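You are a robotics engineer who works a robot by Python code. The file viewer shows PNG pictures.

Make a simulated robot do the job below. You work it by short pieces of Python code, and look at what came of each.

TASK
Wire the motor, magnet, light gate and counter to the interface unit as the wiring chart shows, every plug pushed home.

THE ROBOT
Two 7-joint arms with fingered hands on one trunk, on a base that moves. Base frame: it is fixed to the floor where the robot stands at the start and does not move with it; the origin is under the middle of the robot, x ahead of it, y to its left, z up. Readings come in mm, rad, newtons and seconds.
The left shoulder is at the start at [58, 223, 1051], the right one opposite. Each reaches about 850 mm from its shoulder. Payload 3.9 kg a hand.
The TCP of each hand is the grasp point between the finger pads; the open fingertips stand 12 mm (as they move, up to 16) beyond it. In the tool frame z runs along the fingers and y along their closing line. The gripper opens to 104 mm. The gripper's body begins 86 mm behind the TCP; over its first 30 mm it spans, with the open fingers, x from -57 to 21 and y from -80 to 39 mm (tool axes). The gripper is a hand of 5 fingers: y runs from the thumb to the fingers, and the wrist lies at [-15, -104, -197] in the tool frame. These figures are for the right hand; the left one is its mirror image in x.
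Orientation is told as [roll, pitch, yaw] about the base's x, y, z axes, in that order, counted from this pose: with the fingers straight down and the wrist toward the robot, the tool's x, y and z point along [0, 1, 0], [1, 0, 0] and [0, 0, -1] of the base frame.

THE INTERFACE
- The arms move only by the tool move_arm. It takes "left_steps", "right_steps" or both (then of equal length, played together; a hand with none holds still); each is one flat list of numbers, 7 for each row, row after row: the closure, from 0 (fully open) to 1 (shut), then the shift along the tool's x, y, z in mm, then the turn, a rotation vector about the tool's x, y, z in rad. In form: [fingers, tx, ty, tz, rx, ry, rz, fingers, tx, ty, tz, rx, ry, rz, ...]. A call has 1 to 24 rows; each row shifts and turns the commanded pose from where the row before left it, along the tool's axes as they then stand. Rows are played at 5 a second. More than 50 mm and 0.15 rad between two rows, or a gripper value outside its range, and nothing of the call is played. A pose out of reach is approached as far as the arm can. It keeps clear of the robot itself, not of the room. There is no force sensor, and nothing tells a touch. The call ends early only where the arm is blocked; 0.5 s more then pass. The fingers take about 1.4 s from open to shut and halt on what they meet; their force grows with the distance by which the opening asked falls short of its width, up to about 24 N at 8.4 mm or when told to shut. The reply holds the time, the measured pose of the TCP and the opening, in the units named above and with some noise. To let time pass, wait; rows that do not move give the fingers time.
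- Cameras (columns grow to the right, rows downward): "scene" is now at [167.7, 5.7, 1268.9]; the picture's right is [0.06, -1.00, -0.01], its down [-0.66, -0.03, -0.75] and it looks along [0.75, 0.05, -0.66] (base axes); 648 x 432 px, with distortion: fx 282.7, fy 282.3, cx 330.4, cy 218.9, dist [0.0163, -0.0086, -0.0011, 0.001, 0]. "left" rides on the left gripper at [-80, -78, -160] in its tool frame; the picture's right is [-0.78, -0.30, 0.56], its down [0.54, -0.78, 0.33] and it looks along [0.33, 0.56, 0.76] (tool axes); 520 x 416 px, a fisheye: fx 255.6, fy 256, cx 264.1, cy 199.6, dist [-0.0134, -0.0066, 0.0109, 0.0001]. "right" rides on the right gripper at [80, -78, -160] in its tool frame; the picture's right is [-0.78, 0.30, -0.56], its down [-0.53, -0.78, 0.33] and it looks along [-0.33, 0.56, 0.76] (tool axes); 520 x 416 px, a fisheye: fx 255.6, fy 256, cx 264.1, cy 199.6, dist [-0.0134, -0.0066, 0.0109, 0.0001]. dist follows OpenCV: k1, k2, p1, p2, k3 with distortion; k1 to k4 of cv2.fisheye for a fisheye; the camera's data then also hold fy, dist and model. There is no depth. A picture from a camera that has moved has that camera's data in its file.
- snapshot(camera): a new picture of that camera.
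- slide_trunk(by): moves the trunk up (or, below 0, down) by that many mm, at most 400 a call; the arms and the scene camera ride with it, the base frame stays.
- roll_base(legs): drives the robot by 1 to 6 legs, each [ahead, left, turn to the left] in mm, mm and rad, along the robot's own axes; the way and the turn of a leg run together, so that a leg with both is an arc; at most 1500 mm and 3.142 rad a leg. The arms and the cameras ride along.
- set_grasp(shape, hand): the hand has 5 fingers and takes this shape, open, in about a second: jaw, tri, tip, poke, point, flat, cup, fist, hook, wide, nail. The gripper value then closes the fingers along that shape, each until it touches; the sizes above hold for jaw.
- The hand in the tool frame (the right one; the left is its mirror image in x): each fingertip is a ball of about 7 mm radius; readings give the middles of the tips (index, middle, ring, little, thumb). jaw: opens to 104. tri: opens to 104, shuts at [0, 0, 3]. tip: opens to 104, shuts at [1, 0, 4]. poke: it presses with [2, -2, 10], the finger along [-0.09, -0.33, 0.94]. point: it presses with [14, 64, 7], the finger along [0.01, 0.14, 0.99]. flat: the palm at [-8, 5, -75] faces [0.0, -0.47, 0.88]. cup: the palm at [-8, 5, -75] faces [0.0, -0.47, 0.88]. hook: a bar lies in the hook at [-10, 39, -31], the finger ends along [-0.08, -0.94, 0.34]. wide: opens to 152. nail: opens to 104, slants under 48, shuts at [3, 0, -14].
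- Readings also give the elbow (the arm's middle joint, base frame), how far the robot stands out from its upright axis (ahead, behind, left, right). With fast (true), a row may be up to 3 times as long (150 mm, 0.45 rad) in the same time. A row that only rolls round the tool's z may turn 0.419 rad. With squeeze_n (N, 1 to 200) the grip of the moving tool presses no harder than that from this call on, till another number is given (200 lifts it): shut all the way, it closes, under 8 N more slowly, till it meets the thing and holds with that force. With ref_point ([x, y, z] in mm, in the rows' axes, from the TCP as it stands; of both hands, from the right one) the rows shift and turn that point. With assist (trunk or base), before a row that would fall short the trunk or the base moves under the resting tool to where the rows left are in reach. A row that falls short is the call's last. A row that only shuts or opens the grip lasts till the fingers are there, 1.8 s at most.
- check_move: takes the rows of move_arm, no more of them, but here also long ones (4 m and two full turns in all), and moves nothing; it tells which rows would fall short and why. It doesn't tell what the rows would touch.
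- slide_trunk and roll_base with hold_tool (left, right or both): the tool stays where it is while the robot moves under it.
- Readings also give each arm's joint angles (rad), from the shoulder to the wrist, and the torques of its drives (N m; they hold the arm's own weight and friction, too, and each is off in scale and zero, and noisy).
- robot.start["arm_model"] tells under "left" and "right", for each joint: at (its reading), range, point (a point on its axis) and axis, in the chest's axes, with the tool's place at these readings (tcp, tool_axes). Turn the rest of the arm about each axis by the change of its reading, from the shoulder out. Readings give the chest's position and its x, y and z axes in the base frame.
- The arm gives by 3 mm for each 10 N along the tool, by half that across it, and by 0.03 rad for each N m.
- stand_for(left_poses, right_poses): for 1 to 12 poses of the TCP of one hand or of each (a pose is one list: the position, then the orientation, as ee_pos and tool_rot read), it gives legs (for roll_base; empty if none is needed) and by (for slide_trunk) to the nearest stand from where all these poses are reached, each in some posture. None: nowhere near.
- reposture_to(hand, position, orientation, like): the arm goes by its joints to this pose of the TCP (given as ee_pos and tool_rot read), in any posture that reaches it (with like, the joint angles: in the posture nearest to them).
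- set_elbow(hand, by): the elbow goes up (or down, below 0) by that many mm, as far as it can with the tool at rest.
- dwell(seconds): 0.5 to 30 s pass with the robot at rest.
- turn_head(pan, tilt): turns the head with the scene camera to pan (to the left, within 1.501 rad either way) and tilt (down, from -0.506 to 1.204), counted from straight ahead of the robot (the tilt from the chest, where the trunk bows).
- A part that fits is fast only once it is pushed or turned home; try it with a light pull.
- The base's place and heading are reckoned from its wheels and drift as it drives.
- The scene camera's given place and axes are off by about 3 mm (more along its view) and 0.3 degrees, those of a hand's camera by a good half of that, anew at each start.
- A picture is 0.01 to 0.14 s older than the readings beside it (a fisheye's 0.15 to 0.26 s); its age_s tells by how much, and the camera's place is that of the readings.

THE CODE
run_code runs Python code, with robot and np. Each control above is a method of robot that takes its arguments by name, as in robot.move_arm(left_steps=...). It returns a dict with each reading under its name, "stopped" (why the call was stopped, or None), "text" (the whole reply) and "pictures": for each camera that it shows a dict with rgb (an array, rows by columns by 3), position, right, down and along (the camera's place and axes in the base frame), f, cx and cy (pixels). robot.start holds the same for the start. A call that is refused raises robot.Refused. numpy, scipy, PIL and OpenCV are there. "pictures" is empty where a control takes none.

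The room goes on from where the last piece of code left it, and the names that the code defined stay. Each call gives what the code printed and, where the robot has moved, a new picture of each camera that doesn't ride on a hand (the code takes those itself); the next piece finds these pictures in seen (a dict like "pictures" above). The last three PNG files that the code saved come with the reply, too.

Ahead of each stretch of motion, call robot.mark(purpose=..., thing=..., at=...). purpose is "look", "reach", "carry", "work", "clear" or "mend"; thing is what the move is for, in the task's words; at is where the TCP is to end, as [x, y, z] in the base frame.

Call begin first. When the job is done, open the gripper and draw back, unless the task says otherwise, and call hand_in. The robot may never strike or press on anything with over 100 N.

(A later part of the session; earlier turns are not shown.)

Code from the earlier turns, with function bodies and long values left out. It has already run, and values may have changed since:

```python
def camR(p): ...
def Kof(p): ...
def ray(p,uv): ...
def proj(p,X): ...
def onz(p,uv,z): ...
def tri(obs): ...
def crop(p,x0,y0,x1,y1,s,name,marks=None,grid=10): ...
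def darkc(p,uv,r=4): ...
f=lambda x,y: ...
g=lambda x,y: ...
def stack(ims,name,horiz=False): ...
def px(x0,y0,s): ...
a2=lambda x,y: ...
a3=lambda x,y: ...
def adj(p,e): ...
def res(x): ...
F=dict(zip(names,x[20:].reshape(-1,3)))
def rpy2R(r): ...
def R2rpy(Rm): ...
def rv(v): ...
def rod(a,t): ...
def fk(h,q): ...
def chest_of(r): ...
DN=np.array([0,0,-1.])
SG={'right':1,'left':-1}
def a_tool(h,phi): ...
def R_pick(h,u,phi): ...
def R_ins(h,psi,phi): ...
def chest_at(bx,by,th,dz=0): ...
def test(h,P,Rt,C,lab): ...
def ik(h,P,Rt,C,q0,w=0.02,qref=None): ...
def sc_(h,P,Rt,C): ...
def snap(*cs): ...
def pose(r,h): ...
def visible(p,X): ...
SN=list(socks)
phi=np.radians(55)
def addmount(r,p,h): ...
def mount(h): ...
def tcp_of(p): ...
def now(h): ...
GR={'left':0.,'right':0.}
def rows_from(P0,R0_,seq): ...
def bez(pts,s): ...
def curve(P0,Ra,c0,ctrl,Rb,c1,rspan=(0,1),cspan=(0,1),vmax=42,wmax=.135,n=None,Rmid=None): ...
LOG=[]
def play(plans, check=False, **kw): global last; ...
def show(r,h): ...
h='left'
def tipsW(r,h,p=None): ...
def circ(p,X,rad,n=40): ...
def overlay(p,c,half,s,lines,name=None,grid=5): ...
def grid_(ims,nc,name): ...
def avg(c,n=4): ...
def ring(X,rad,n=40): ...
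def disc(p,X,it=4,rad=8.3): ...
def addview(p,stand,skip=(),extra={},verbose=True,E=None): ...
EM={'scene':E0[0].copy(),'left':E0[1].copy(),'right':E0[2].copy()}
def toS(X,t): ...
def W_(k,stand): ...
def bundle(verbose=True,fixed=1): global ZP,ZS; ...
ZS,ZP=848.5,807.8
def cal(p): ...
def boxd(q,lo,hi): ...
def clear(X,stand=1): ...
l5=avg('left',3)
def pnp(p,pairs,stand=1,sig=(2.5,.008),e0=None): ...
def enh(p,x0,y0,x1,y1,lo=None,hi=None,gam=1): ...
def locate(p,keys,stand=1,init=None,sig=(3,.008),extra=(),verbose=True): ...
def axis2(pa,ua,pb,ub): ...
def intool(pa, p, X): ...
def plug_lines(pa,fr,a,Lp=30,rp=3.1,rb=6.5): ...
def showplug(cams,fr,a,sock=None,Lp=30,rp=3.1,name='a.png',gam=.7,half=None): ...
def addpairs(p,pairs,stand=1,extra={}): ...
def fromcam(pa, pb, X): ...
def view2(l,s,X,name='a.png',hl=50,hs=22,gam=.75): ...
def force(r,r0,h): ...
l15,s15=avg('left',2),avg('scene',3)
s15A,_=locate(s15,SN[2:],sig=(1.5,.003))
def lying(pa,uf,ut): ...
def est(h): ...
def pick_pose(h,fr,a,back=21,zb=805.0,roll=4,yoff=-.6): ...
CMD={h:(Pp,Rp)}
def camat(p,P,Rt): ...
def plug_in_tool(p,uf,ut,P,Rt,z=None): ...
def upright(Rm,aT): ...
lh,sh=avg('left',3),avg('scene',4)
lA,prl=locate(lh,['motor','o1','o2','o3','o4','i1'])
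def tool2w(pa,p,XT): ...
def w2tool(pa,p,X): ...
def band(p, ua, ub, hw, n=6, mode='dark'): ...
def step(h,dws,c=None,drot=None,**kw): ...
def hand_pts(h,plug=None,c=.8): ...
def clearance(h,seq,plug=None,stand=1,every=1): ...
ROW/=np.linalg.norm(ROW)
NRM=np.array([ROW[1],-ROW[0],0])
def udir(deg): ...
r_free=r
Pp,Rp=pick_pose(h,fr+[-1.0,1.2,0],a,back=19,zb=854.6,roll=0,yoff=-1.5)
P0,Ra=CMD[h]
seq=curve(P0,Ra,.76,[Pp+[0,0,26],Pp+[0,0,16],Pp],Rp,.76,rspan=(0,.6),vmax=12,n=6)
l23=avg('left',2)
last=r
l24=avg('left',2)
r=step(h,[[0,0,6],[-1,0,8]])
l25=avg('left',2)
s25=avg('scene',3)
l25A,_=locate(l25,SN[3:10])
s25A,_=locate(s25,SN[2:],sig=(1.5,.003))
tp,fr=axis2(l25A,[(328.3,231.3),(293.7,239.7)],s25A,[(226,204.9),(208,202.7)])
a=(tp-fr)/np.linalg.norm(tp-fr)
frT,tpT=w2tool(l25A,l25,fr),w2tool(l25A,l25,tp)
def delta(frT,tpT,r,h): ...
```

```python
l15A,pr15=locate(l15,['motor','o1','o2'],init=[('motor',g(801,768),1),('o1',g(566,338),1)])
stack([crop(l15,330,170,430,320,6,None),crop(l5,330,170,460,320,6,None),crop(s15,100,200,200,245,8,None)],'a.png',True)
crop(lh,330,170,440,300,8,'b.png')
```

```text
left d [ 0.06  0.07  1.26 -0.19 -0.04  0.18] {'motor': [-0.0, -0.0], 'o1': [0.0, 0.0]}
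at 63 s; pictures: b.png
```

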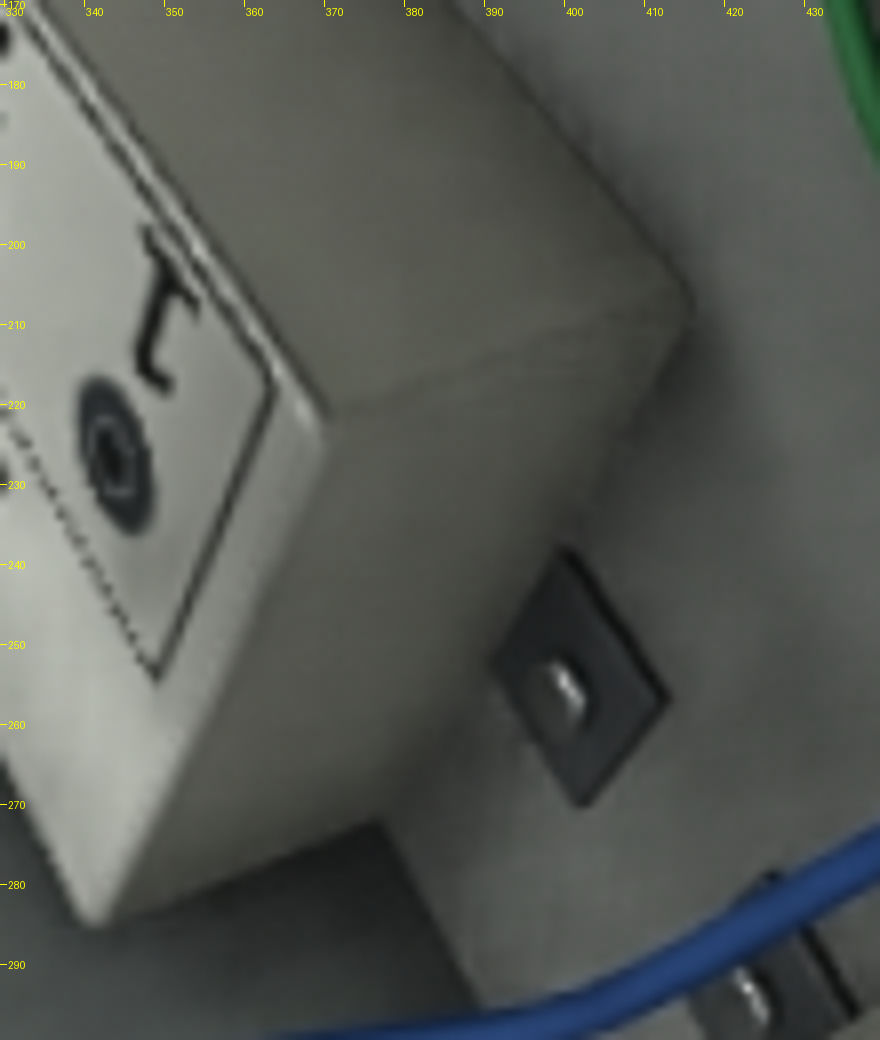

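```python
top=onz(lA,(370.6,222.5),ZS);print(top,(top-F['o1'])@NRM,(top-F['o1'])@ROW)
zs=np.arange(795,806,.5);uv=proj(lA,np.array([[top[0],top[1],z] for z in zs]));print(np.c_[zs,uv][::2])
print(tri([(lA,(416.5,208)),(s15A,(186.8,237.0))]),tri([(lA,(370.6,222.5)),(s15A,(179.5,222.3))]))
```

```text
[756.85 176.28 847.89] -35.443859968730145 24.998473984561674
[[795.   424.32 203.09]
 [796.   423.47 203.41]
 [797.   422.62 203.73]
 [798.   421.77 204.06]
 [799.   420.9  204.39]
 [800.   420.04 204.72]
 [801.   419.16 205.05]
 [802.   418.28 205.38]
 [803.   417.39 205.71]
 [804.   416.5  206.05]
 [805.   415.6  206.39]]
(array([760.43, 175.83, 801.17]), [array([ 0.4, -0.3]), array([ 0. , -0.1])]) (array([759.43, 175.2 , 846.85]), [array([-0.6,  0.6]), array([0. , 0.3])])
at 63 s; pictures: none, as the robot has not moved
```

```python
def camT(p):
    t,Rm=mount(p['cam']);q=dict(p);q['position']=t;q['right'],q['down'],q['along']=Rm.T;return adj(q,EM[p['cam']])
def held(p,r,uf,ut,dl=3.0):
    h=p['cam'];q=camT(p);b=np.array(r[h+'_fingertips'])[[0,4]].mean(0);n=np.array([-SG[h]*np.cos(phi),0,np.sin(phi)])
    out=[]
    for uv in (uf,ut):
        d=ray(q,uv);out.append(q['position']+d*((b-q['position'])@n+dl)/(d@n))
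    return out
frT,tpT=held(l25,last,(293.7,239.7),(328.3,231.3),3.5);aT=(tpT-frT)/np.linalg.norm(tpT-frT);print(frT,tpT,aT,np.linalg.norm(tpT-frT))
Ri=upright(R_ins(h,np.radians(-15),phi),aT);Ph=F['o1']+[0,0,10]-Ri@tpT
P0,Ra=CMD[h]
seq=curve(P0,Ra,1,[P0+[-25,5,45],Ph+[-10,0,18],Ph],Ri,1,rspan=(.03,.92))
clearance(h,seq,tpT,every=2);print(play({h:(P0,Ra,seq)},check=True))
robot.mark(purpose="carry",thing="blue plug to OUT 1",at=(Ph-[0,0,40]).round().tolist())
r=play({h:(P0,Ra,seq)});show(r,h);CMD[h]=(Ph,Ri);r_free=r
snap('left');lh,sh=avg('left',3),avg('scene',4);addmount(r,lh,h)
lA,prl=locate(lh,['o1','o2','o3','o4','i1']);sA,prs=locate(sh,SN[2:],sig=(1.5,.003))
fr,tp=tool2w(lA,lh,frT),tool2w(lA,lh,tpT);print(tp-F['o1'],fr-F['o1'])
showplug([lA,sA],fr,(tp-fr)/np.linalg.norm(tp-fr),F['o1'])
```

```text
[-14.26  -1.61  16.61] [-38.56  -3.58  33.63] [-0.82 -0.07  0.57] 29.739552128872788
0 [809. 130. 878.] 1.0 [(6.1, 'pipI', 'wall'), (7.1, 'pipM', 'wall'), (8.3, 'pipR', 'wall')]
2 [803. 132. 889.] 1.0 [(13.3, 'pipL', 'wall'), (13.5, 'pipR', 'wall'), (15.7, 'pipM', 'wall')]
4 [797. 135. 899.] 1.0 [(17.6, 'pipL', 'wall'), (20.7, 'pipR', 'wall'), (25.8, 'pipM', 'wall')]
6 [792. 139. 907.] 1.0 [(24.3, 'pipL', 'wall'), (27.9, 'pin', 'iface'), (29.8, 'pipR', 'wall')]
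8 [789. 142. 912.] 1.0 [(26.3, 'pin', 'iface'), (33.4, 'pipL', 'wall'), (40.5, 'pipR', 'wall')]
10 [786. 146. 916.] 1.0 [(23.8, 'pin', 'iface'), (44.4, 'pipL', 'wall'), (50.6, 'tipT', 'iface')]
12 [785. 149. 917.] 1.0 [(20.6, 'pin', 'iface'), (53.1, 'tipT', 'iface'), (56.8, 'pipL', 'wall')]
14 [784. 152. 917.] 1.0 [(17.2, 'pin', 'iface'), (54.5, 'tipT', 'iface'), (63.8, 'tipI', 'iface')]
16 [785. 153. 914.] 1.0 [(13.7, 'pin', 'iface'), (54.5, 'tipT', 'iface'), (59.8, 'tipI', 'iface')]
18 [788. 154. 909.] 1.0 [(8.4, 'pin', 'iface'), (50.3, 'tipT', 'iface'), (53.5, 'tipI', 'iface')]
every row is in reach
left fingertips at the last pose, as now bent (base frame): [[787.0, 141.0, 906.0], [751.0, 169.0, 946.0], [755.0, 171.0, 964.0], [758.0, 173.0, 977.0], [792.0, 166.0, 906.0]]
t 67.9 left pos [787.4, 153.4, 908.0] rot [0.959, -0.067, -1.839] w 14.2 tips [-1.5, 11.8, 2.6] [-1.9, -13.5, 1.7] 
 q [1.108, 0.949, -0.546, 1.215, 2.021, -1.246, -2.171] tau [12.81, 7.07, 3.64, 2.0, 0.87, 0.73, -0.09] el [374.0, 280.8, 948.9] chest [169.1, -200.6, 1056.2]
left d [-0.19  0.4   0.69 -1.09  0.48  0.76] {'o1': [-0.1, -0.0], 'o2': [0.1, 0.3], 'o3': [-0.0, -0.1], 'o4': [-0.0, -0.1], 'i1': [-0.0, 0.1]}
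scene d [-0.48  0.01  0.36 -0.05  0.84 -0.2 ] {'o1': [0.2, 0.1], 'o2': [0.0, -0.1], 'o3': [-0.1, 0.1], 'o4': [-0.1, 0.1], 'i1': [-0.0, 0.0], 'i2': [-0.0, -0.2], 'i3': [0.1, -0.4], 'i4': [-0.0, 0.0], 'gate': [0.0, 0.0], 'counter': [0.0, 0.0]}
[-0.19 -2.23  8.38] [-0.23 -2.3  38.12]
at 68 s; pictures: scene, a.png
```

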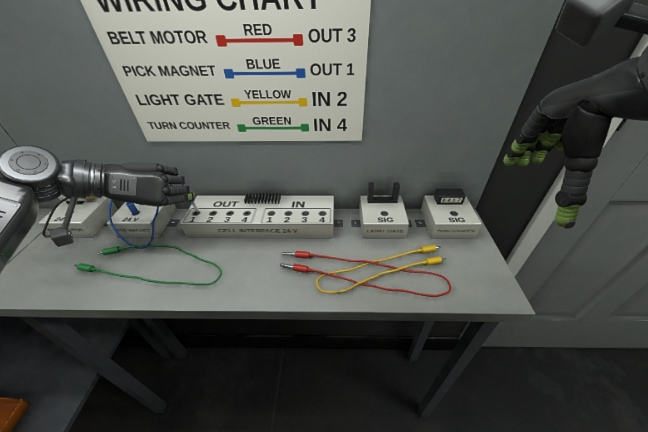

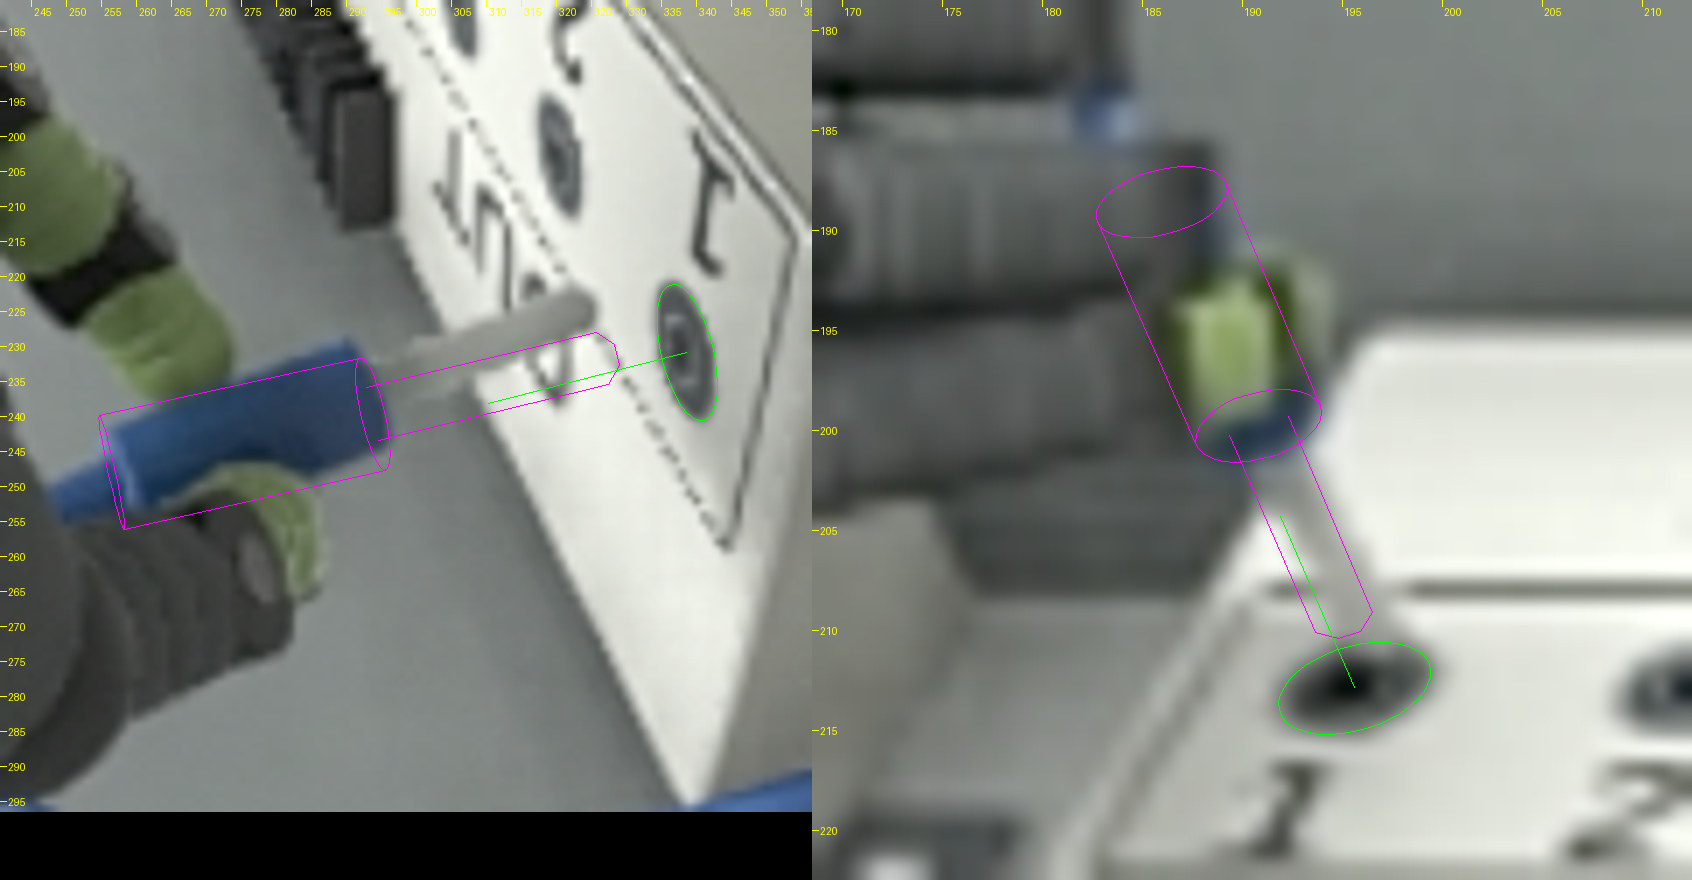

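```python
cs=band(sh,(193.4,203.8),(194.8,206.3),2.8,4);print(cs)
tp,fr=axis2(lA,[(325.7,224.0),(292.6,237.0)],sA,[(196.0,208.8),(191.0,199.9)]);a=(tp-fr)/np.linalg.norm(tp-fr)
print(tp-F['o1'],fr-F['o1'],a,np.linalg.norm(tp-fr));frT,tpT=w2tool(lA,lh,fr),w2tool(lA,lh,tp);print(frT,tpT,delta(frT,tpT,last,h))
showplug([lA,sA],fr,a,F['o1'])
l26=avg('left',2)
d=np.abs(l26['rgb'].astype(int)-lh['rgb']).max(2);print(d[200:280,240:340].max())
```

```text
[[193.2  203.91]
 [193.72 204.72]
 [194.05 205.62]
 [194.87 206.26]]
[-3.13 -7.99  8.61] [-1.93 -3.83 38.58] [-0.04 -0.14 -0.99] 30.279197415122916
[-14.69   0.35  15.41] [-39.47   2.76  32.65] (array([2.97, 3.94]), array([17.18, 19.38]))
4
at 68 s; pictures: a.png
```

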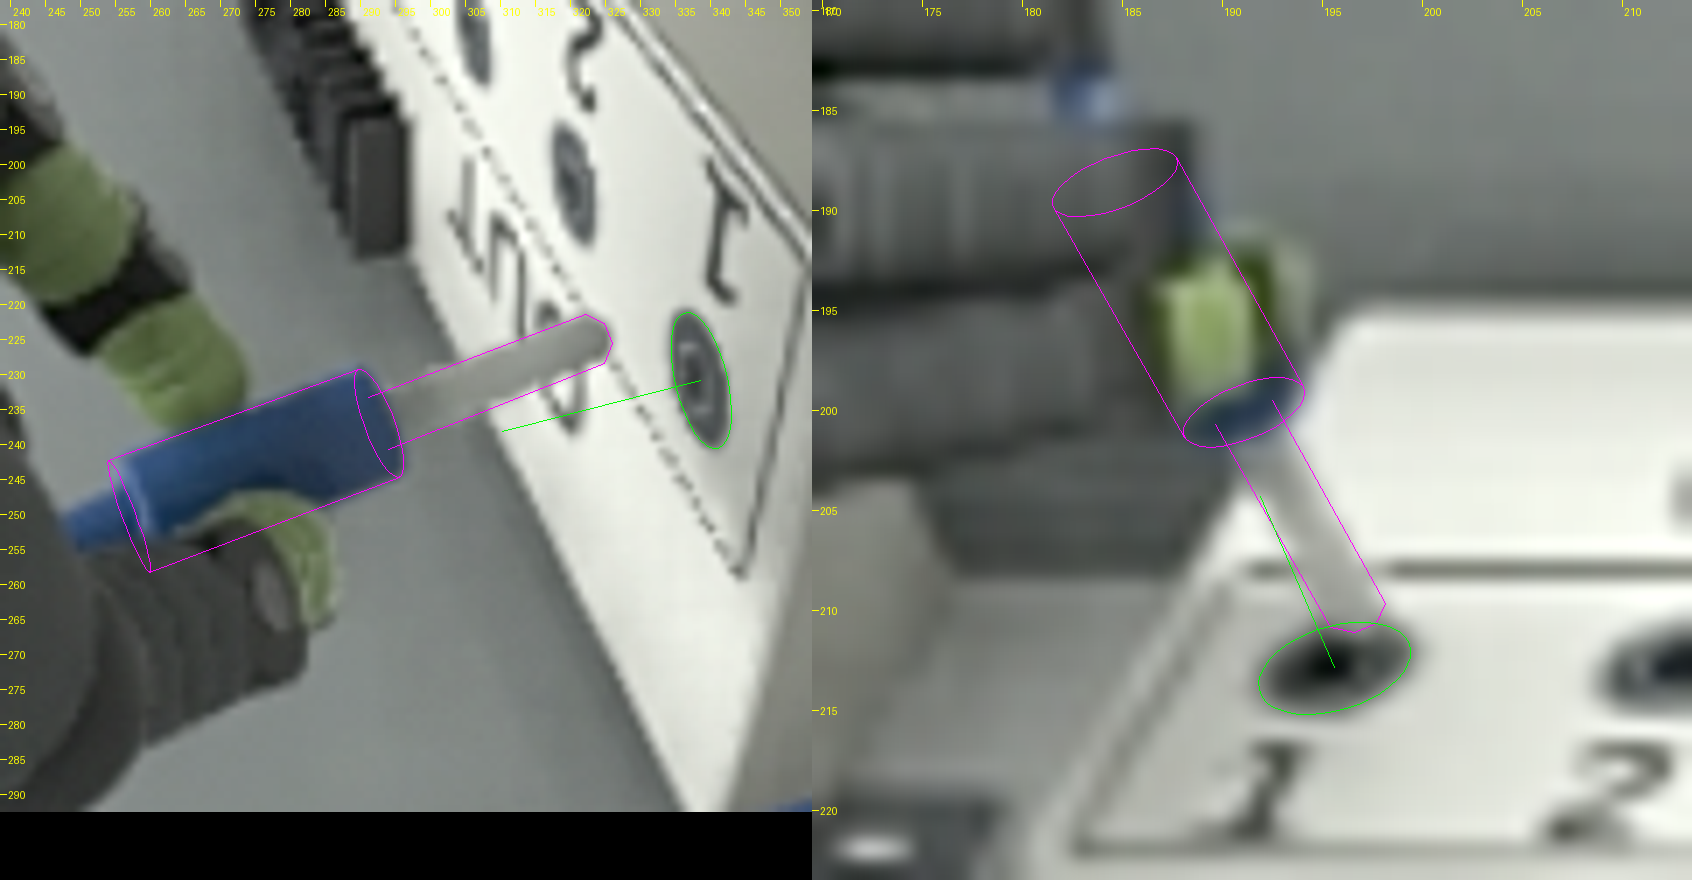

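```python
def align(h,tp,a,sock,height,k=1.0,n=3):
    # move so that the measured tip tp (axis a) stands 'height' over the socket, upright
    P0,Ra=CMD[h];ax=np.cross(a,DN);ang=np.arcsin(min(1,np.linalg.norm(ax)))*k;ax=ax/max(np.linalg.norm(ax),1e-9)
    tc=P0+Ra@tpT;d=sock+[0,0,height]-tp;seq=[]
    for s,sz in ([(.45,.25),(.85,.7),(1,1)] if n==3 else [(.7,.5),(1,1)]):
        Rn=rv(ax*ang*s)@Ra;seq.append((tc+d*[s,s,sz]-Rn@tpT,Rn,GR[h]))
    r=play({h:(P0,Ra,seq)});CMD[h]=seq[-1][:2];show(r,h);return r
def look(h,sock,lk,sk,Lp=30,rp=3.1,stand=1,third=None):
    global lh,sh,lA,sA,fr,tp
    snap(h);lh,sh=avg(h,3),avg('scene',4)
    lA,prl=locate(lh,lk,stand);sA,prs=locate(sh,sk,stand,sig=(1.5,.003))
    fr,tp=tool2w(lA,lh,frT),tool2w(lA,lh,tpT);print('tip',tp-sock,'front',fr-sock)
    showplug([lA,sA],fr,(tp-fr)/np.linalg.norm(tp-fr),sock,Lp,rp)
r=align(h,tp,a,F['o1'],5.5);r_free=r
look(h,F['o1'],['o1','o2','o3','o4','i1'],SN[3:])
```

```text
t 68.9 left pos [790.1, 155.0, 905.2] rot [0.961, 0.079, -1.837] w 14.2 tips [-1.5, 11.8, 2.6] [-1.9, -13.5, 1.7] 
 q [1.127, 0.967, -0.583, 1.283, 1.913, -1.218, -2.168] tau [12.7, 6.6, 3.8, 1.83, 0.84, 0.68, -0.13] el [372.5, 284.2, 950.9] chest [169.2, -200.7, 1056.2]
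left d [-0.41  1.07  0.47 -0.51 -2.76 -0.43] {'o1': [-0.0, -0.0], 'o2': [0.0, 0.1], 'o3': [0.0, -0.0], 'o4': [-0.0, -0.0]}
scene d [ 0.02  0.05  0.09 -0.13  0.05 -0.25] {'o2': [0.1, 0.0], 'o3': [-0.1, 0.1], 'o4': [-0.0, 0.1], 'i1': [-0.0, 0.0], 'i2': [0.0, -0.3], 'i3': [0.0, -0.4], 'i4': [-0.0, 0.0], 'gate': [-0.0, 0.0], 'counter': [0.0, 0.0]}
tip [0.92 0.3  5.7 ] front [ 0.96  0.4  35.98]
at 69 s; pictures: scene, a.png
```

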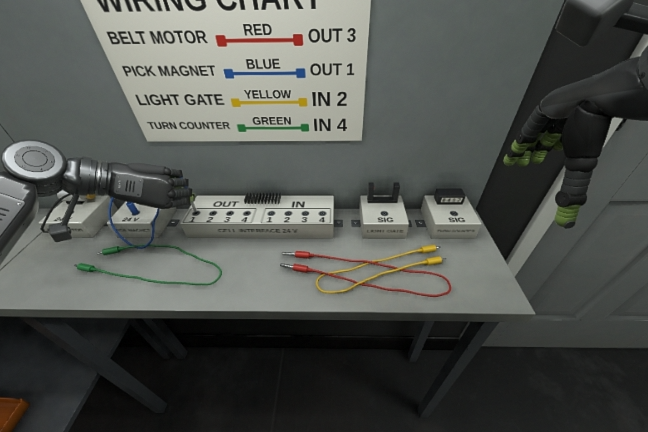

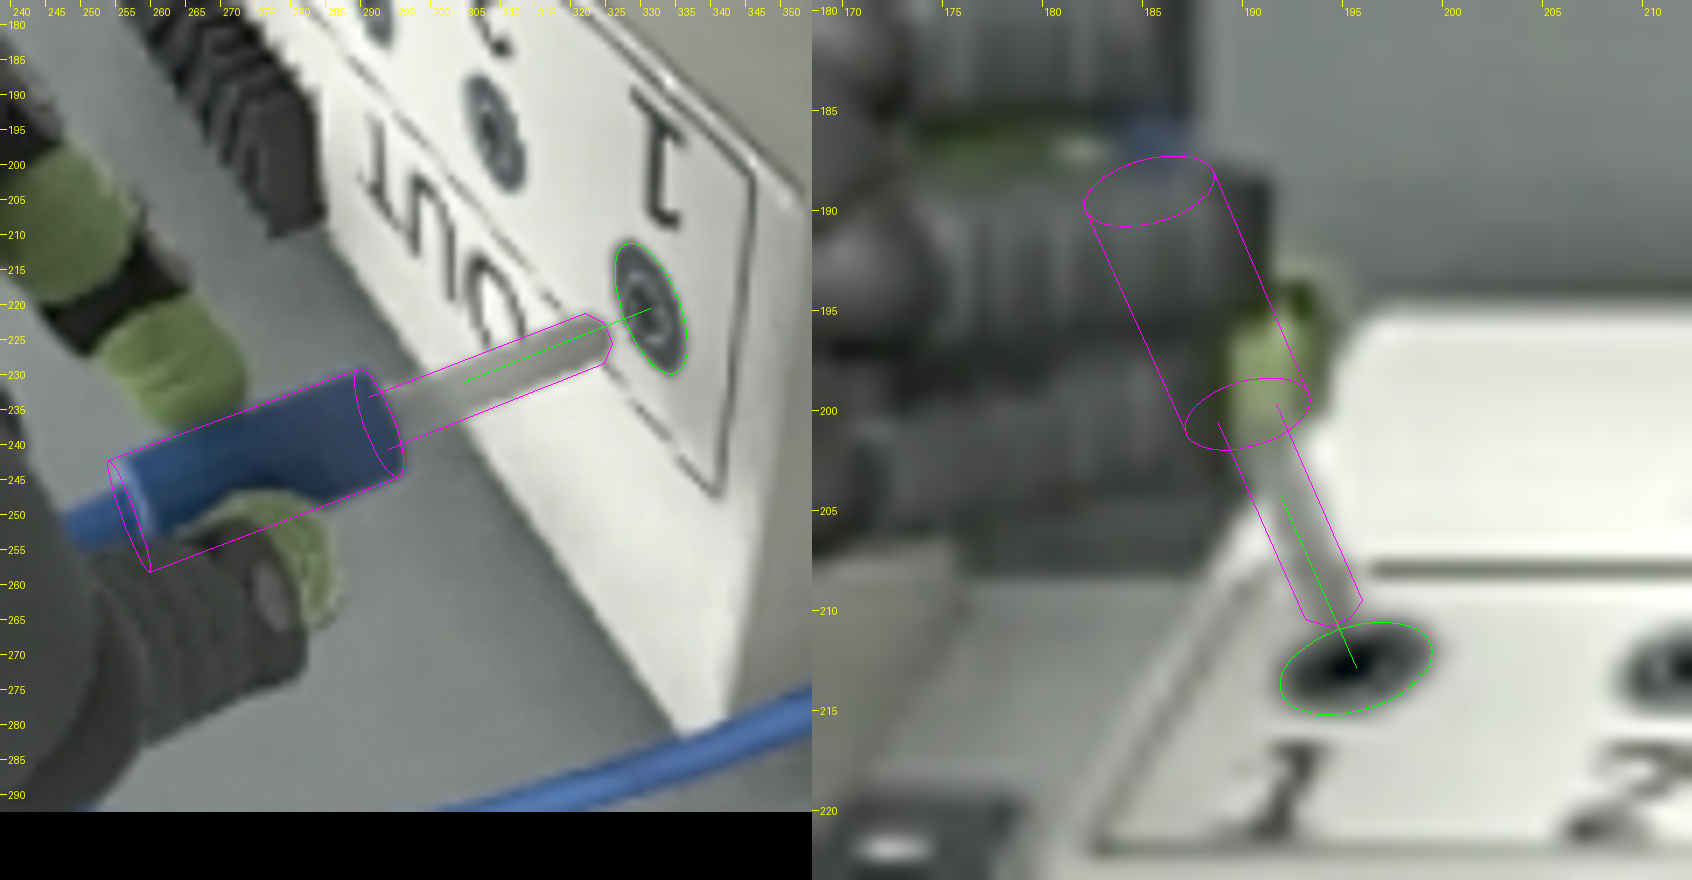

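```python
robot.mark(purpose="work",thing="push the blue plug into OUT 1",at=(CMD[h][0]+[-.9,-.3,-35]).round().tolist())
r=step(h,[[-.8,-.4,-2],[0,0,-2.2],[0,0,-2],[0,0,-2]])
look(h,F['o1'],['o2','o3','o4','i1'],SN[3:])
```

```text
moved [-1.6 -0.9 -8.9] asked [-0.8 -0.4 -8.2] lag [ 0.02 -0.72 -1.67] F [0.62 0.02 0.03]
t 70.1 left pos [788.5, 154.1, 896.3] rot [0.961, 0.077, -1.837] w 13.3 tips [-1.5, 11.8, 2.6] [-0.6, -12.7, 2.6] 
 q [1.124, 0.983, -0.613, 1.29, 1.939, -1.192, -2.182] tau [11.91, 7.01, 4.0, 1.96, 0.82, 0.81, -0.19] el [370.4, 285.6, 953.0] chest [168.1, -200.2, 1056.5]
Traceback (most recent call last):
  File "code27", line 10, in locate
    d,e=pnp(p,pairs,stand,sig)
        ~~~^^^^^^^^^^^^^^^^^^^
  File "code26", line 6, in pnp
    so=least_squares(fr_,np.zeros(6),x_scale=[1,1,1,.003,.003,.003],loss='soft_l1')
  File "code26", line 5, in <lambda>
    fr_=lambda d:np.r_[((proj(adj(p,e0+d),X)-uv)/sg).ravel(),d[:3]/sig[0],d[3:]/sig[1]]
                         ~~~~^^^^^^^^^^^^^^^
  File "code2", line 12, in proj
    X=np.atleast_2d(np.array(X,float)); c=(X-p['position'])@camR(p)
                                           ~^~~~~~~~~~~~~~
ValueError: operands could not be broadcast together with shapes (1,0) (3,)
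at 70 s; pictures: scene
```

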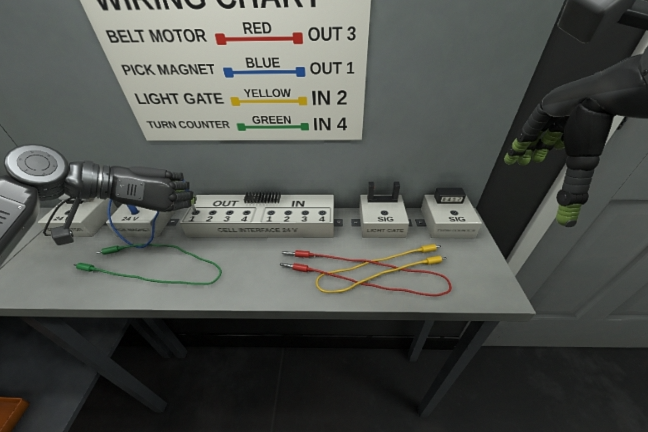

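```python
def locate(p,keys,stand=1,init=None,sig=(3,.008),extra=(),verbose=True):
    d=np.zeros(6);pairs=[];e=[]
    if init: d,_=pnp(p,init,stand,sig)
    for it in range(3):
        pa=adj(p,EM[p['cam']]+d);pairs=list(extra)
        for k in keys:
            c,a=disc(pa,W_(k,stand))
            if c is not None and .8<a<1.3: pairs.append((k,c,.15))
        if not pairs: print('no sockets found');break
        d,e=pnp(p,pairs,stand,sig)
    if verbose: print(p['cam'],'d',d*[1,1,1,1e3,1e3,1e3],{(k if isinstance(k,str) else 'pt'):x.round(1).tolist() for (k,_,_),x in zip(pairs,e)})
    return adj(p,EM[p['cam']]+d),pairs
def ghost(l,s,X,Lp=30,rp=3.1,name='a.png',hl=48,hs=20):
    # hand picture with the plug's last measured outline, and the scene picture
    q=camT(l);c=proj(q,frT+(tpT-frT)*.1)[0];x0,y0=int(c[0])-hl,int(c[1])-hl
    a_=overlay(enh(q,x0,y0,x0+2*hl,y0+2*hl,gam=.7),c,hl,int(900/2/hl),plug_lines(q,frT,(tpT-frT)/np.linalg.norm(tpT-frT),Lp,rp))
    pa=cal(s);c=proj(pa,X+[0,0,15])[0];x0,y0=int(c[0])-hs,int(c[1])-hs
    b_=overlay(enh(pa,x0,y0,x0+2*hs,y0+2*hs,gam=.8),c,hs,int(880/2/hs),[])
    stack([a_,b_],name,True)
ghost(lh,sh,F['o1'])
```

```text
at 70 s; pictures: a.png
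```

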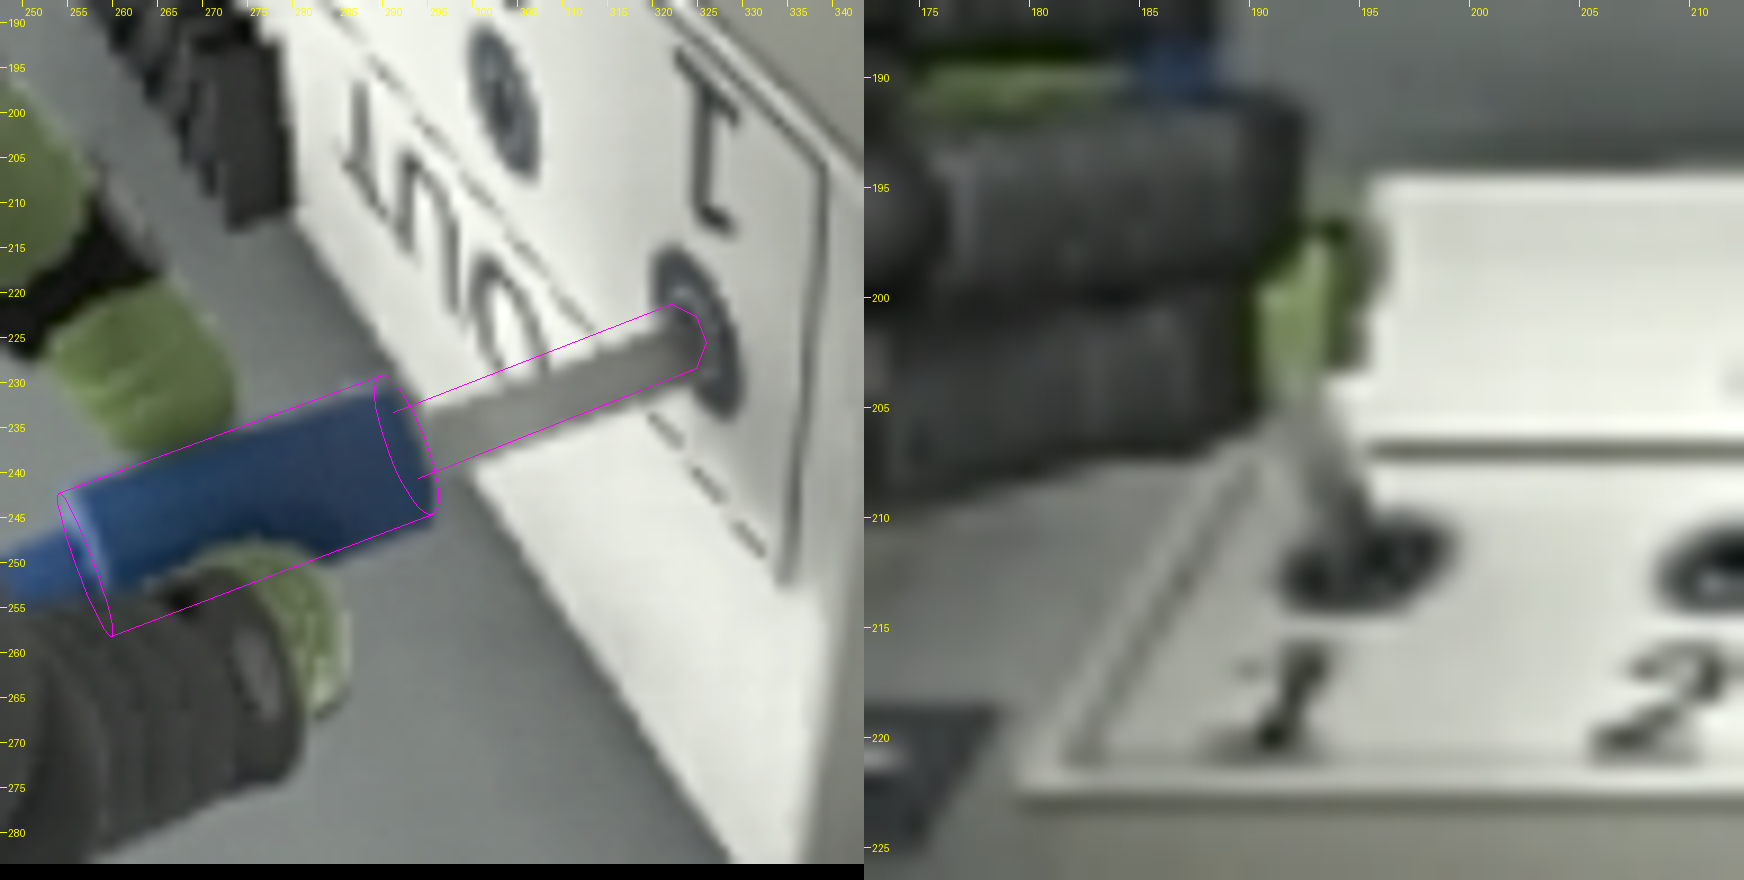

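```python
r=step(h,[[-.8,-.6,0],[-.7,-.6,0]])
snap(h);lh,sh=avg(h,3),avg('scene',4)
ghost(lh,sh,F['o1'])
```

```text
moved [-2.8 -1.1  2.8] asked [-1.5 -1.2  0. ] lag [-1.28 -0.62  1.13] F [-0.39  0.47  0.35]
t 70.9 left pos [785.7, 153.0, 899.1] rot [0.961, 0.079, -1.837] w 13.3 tips [-1.5, 11.8, 2.6] [-0.6, -12.7, 2.6] 
 q [1.117, 0.99, -0.611, 1.306, 1.941, -1.187, -2.175] tau [11.75, 7.72, 3.97, 1.98, 0.85, 0.72, -0.11] el [372.9, 290.9, 951.6] chest [168.1, -200.2, 1056.5]
at 71 s; pictures: scene, a.png
```

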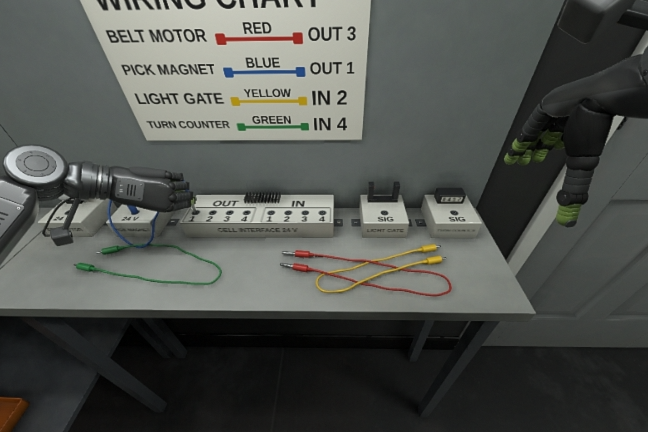

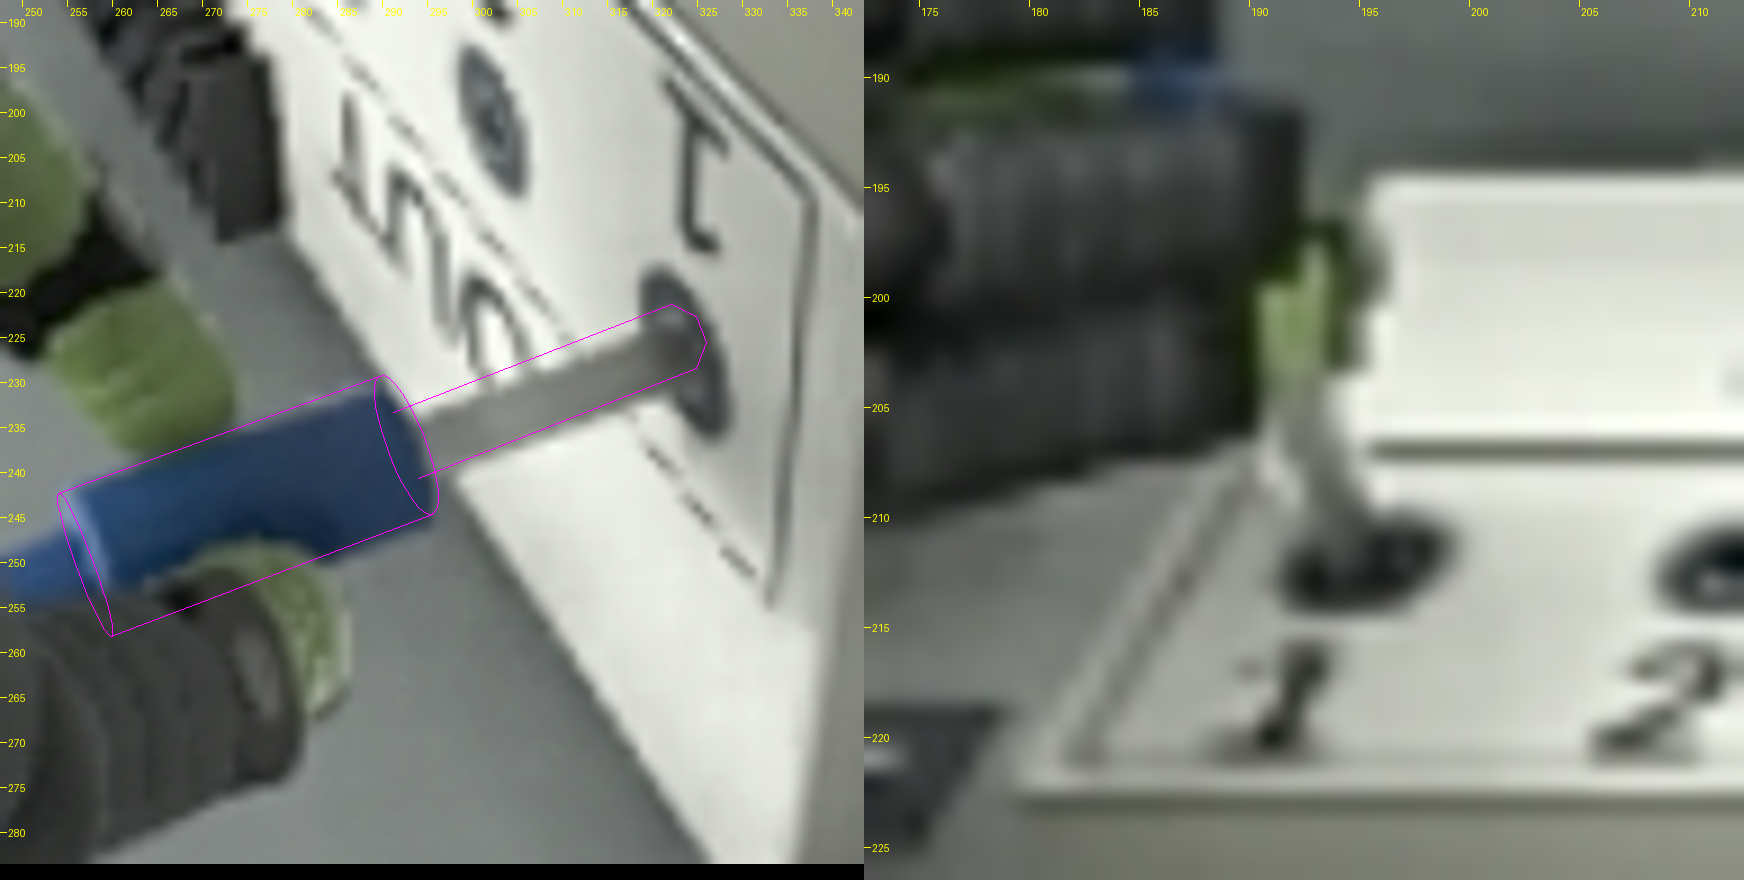

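```python
r=step(h,[[0,0,-3],[0,0,-4.5],[0,0,-4.5],[0,0,-3]])
snap(h);lh,sh=avg(h,3),avg('scene',4)
ghost(lh,sh,F['o1'])
```

```text
moved [ -0.3  -0.2 -16.1] asked [  0.   0. -15.] lag [-1.58 -0.82  0.03] F [ 0.37  0.11 -0.8 ]
t 72.0 left pos [785.4, 152.8, 883.0] rot [0.961, 0.079, -1.837] w 14.1 tips [-1.5, 9.7, 2.7] [-1.5, -11.6, 2.1] 
 q [1.084, 0.984, -0.604, 1.299, 1.943, -1.171, -2.203] tau [11.19, 7.42, 3.55, 2.11, 0.71, 0.72, -0.07] el [365.9, 290.8, 945.8] chest [167.8, -200.1, 1056.5]
at 72 s; pictures: scene, a.png
```

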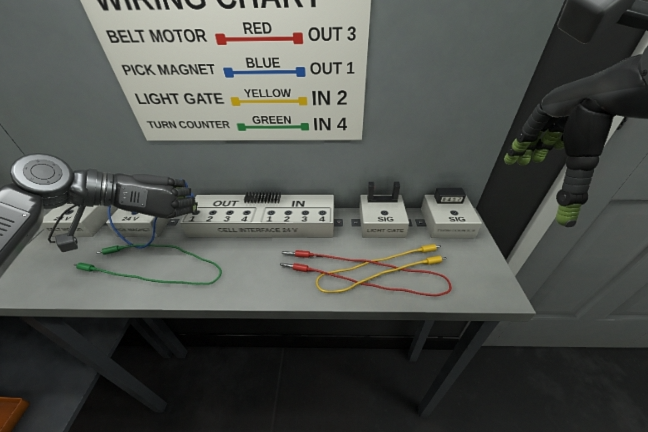

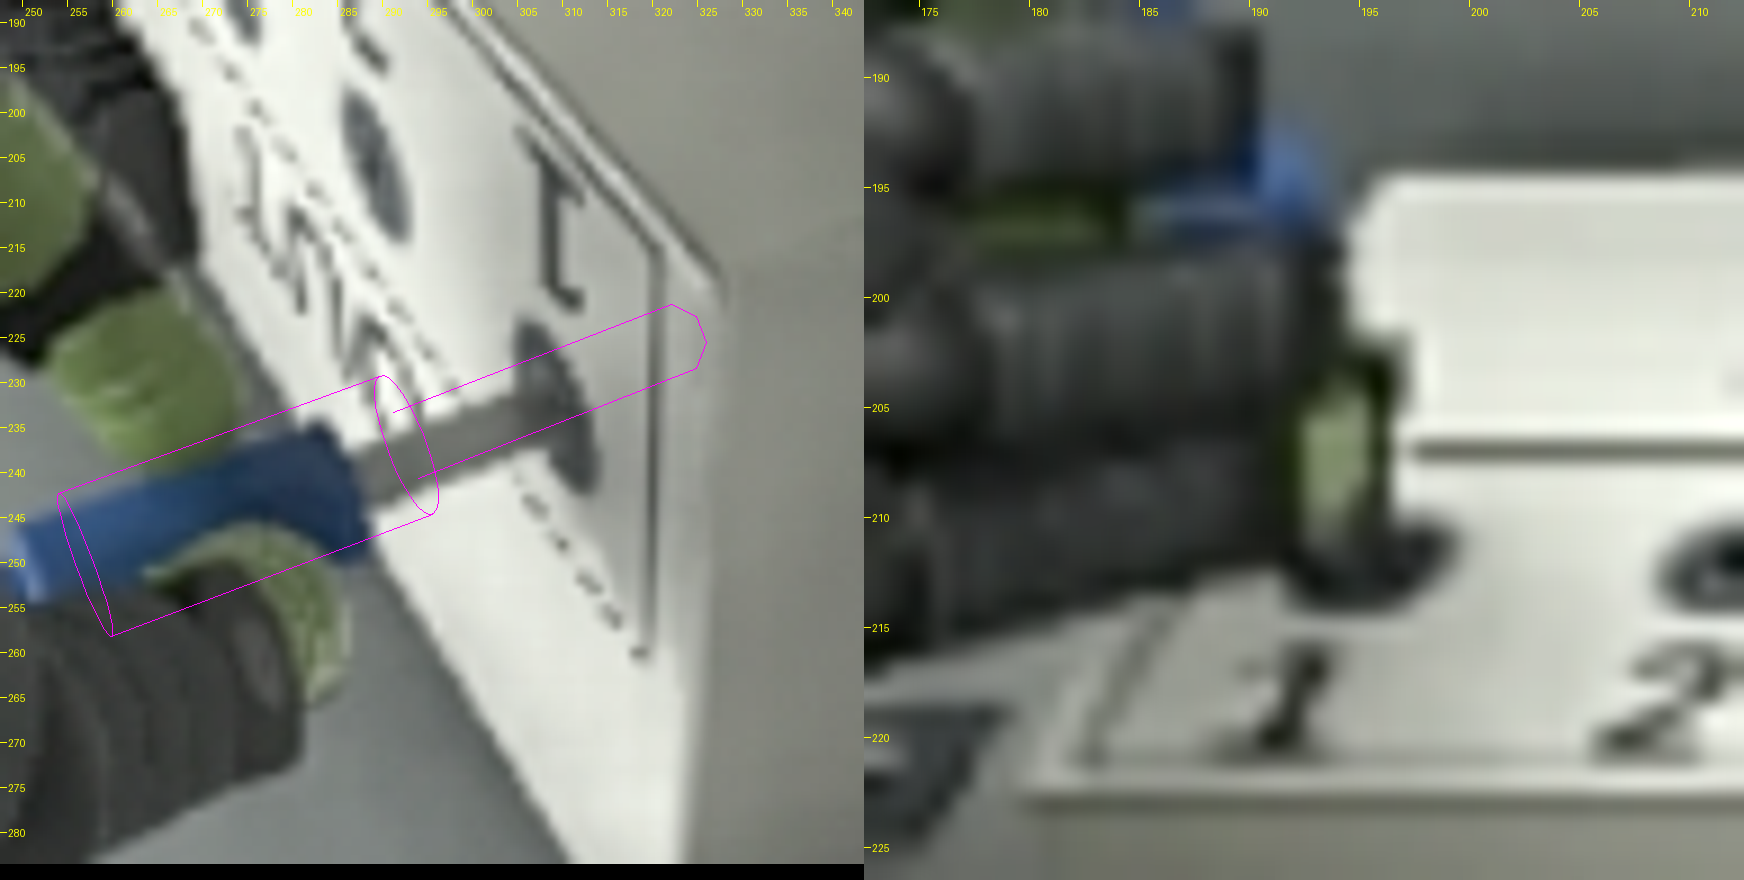

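```python
lA,_=locate(lh,['o2','o3','o4'],init=[('o1',(309,232.7),.3),('o2',(289.3,206),.3)],extra=[('o1',(309,232.7),.3)],sig=(2,.004))
B=np.array(last['left_fingertips'])[[0,4]]
Bw=np.array([tool2w(lA,lh,b) for b in B]);print(Bw-F['o1'])
Pc,Rc=CMD[h];print('cmd balls',Pc+B@Rc.T-F['o1'])
for gap in [21.5]: showplug([lA,cal(sh)],F['o1']+[0,0,gap],DN,F['o1'])
```

```text
left d [-1.9   1.03 -0.53  0.67 -0.81  1.19] {'o1': [0.1, -0.0], 'o2': [-0.1, 0.1], 'o3': [0.1, -0.0], 'o4': [-0.0, -0.0]}
[[-9.22 -8.64 32.53]
 [-4.08 11.94 34.52]]
cmd balls [[-7.64 -8.92 31.52]
 [-2.63 11.7  33.51]]
at 72 s; pictures: a.png
```

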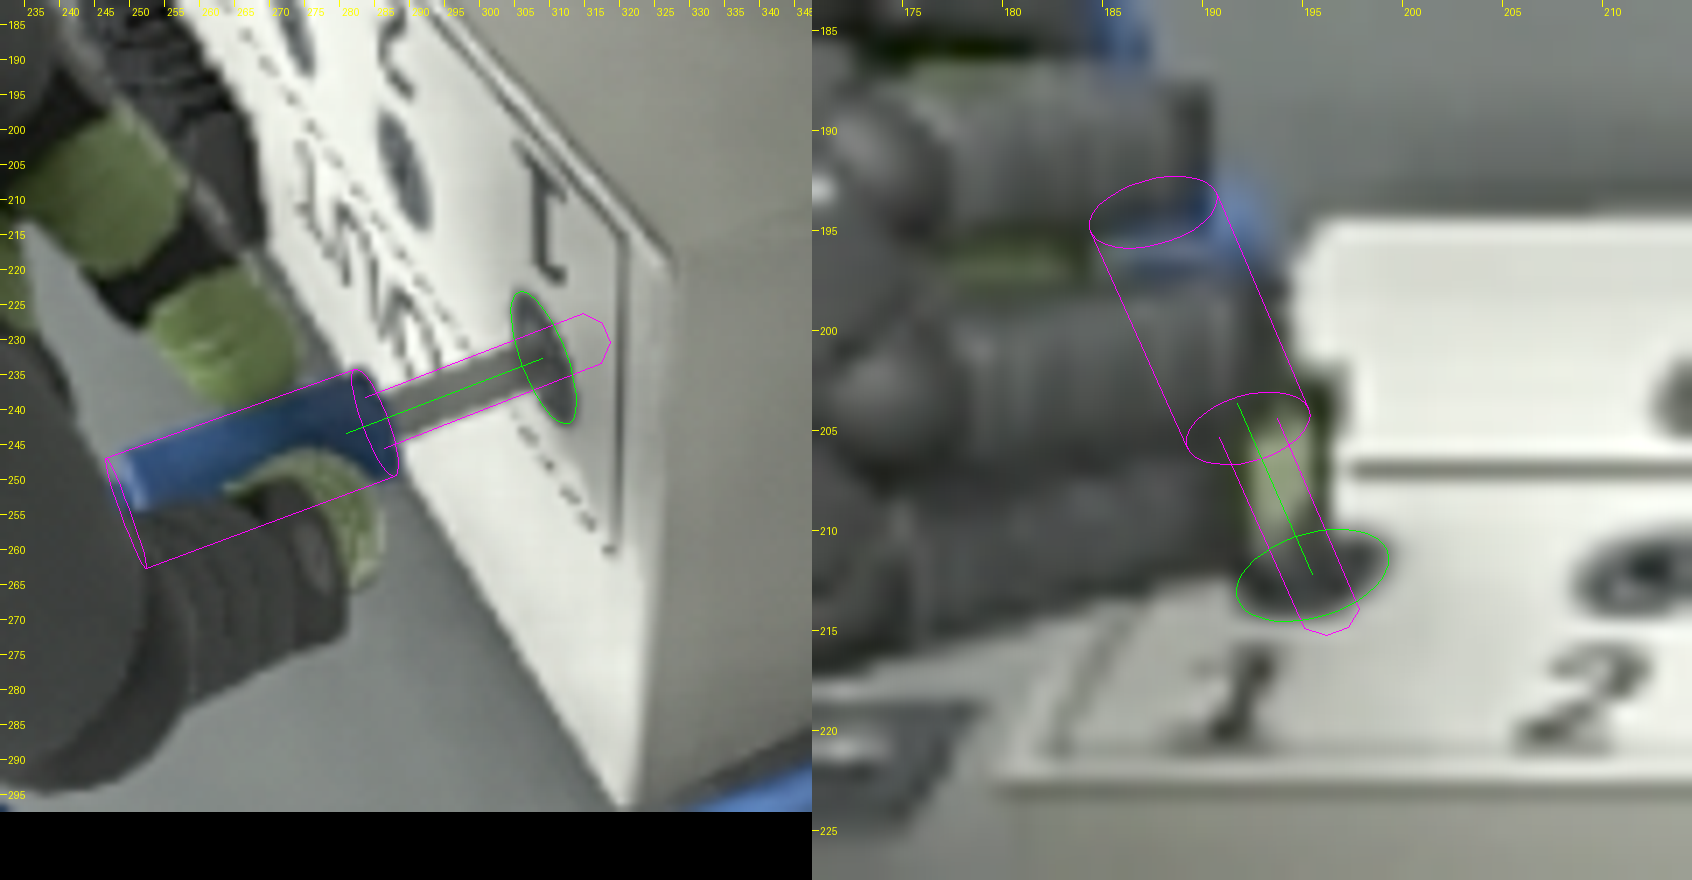

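```python
hh=np.array([np.cos(np.radians(-15)),np.sin(np.radians(-15)),0])
r=step(h,[[0,0,0],hh*3.5,hh*3.2],c=[.78]*3);r_free=r
snap(h);lh,sh=avg(h,3),avg('scene',4)
lA,_=locate(lh,['o2','o3','o4'],sig=(2,.004))
B=np.array(last['left_fingertips'])[[0,4]]
Bw=np.array([tool2w(lA,lh,b) for b in B]);print(Bw-F['o1'])
showplug([lA,cal(sh)],F['o1']+[0,0,12],DN,F['o1'])
```

```text
moved [ 7.8 -1.  -1.7] asked [ 6.47 -1.73  0.  ] lag [-0.25 -0.09 -1.67] F [-1.81  1.08  0.54]
t 74.1 left pos [793.2, 151.8, 881.3] rot [0.961, 0.079, -1.837] w 21.7 tips [0.3, 17.8, 3.1] [0.1, -19.1, 3.5] 
 q [1.103, 0.962, -0.611, 1.269, 1.93, -1.178, -2.21] tau [12.6, 7.63, 3.95, 1.82, 0.8, 0.47, -0.13] el [371.7, 285.1, 944.6] chest [168.1, -200.2, 1056.5]
left d [ 0.15 -1.46  1.2   0.44  2.23  0.98] {'o2': [-0.0, 0.0], 'o3': [0.0, -0.1], 'o4': [0.0, 0.1]}
[[ -2.76 -20.64  30.49]
 [  7.15  14.82  33.06]]
at 74 s; pictures: scene, a.png
```

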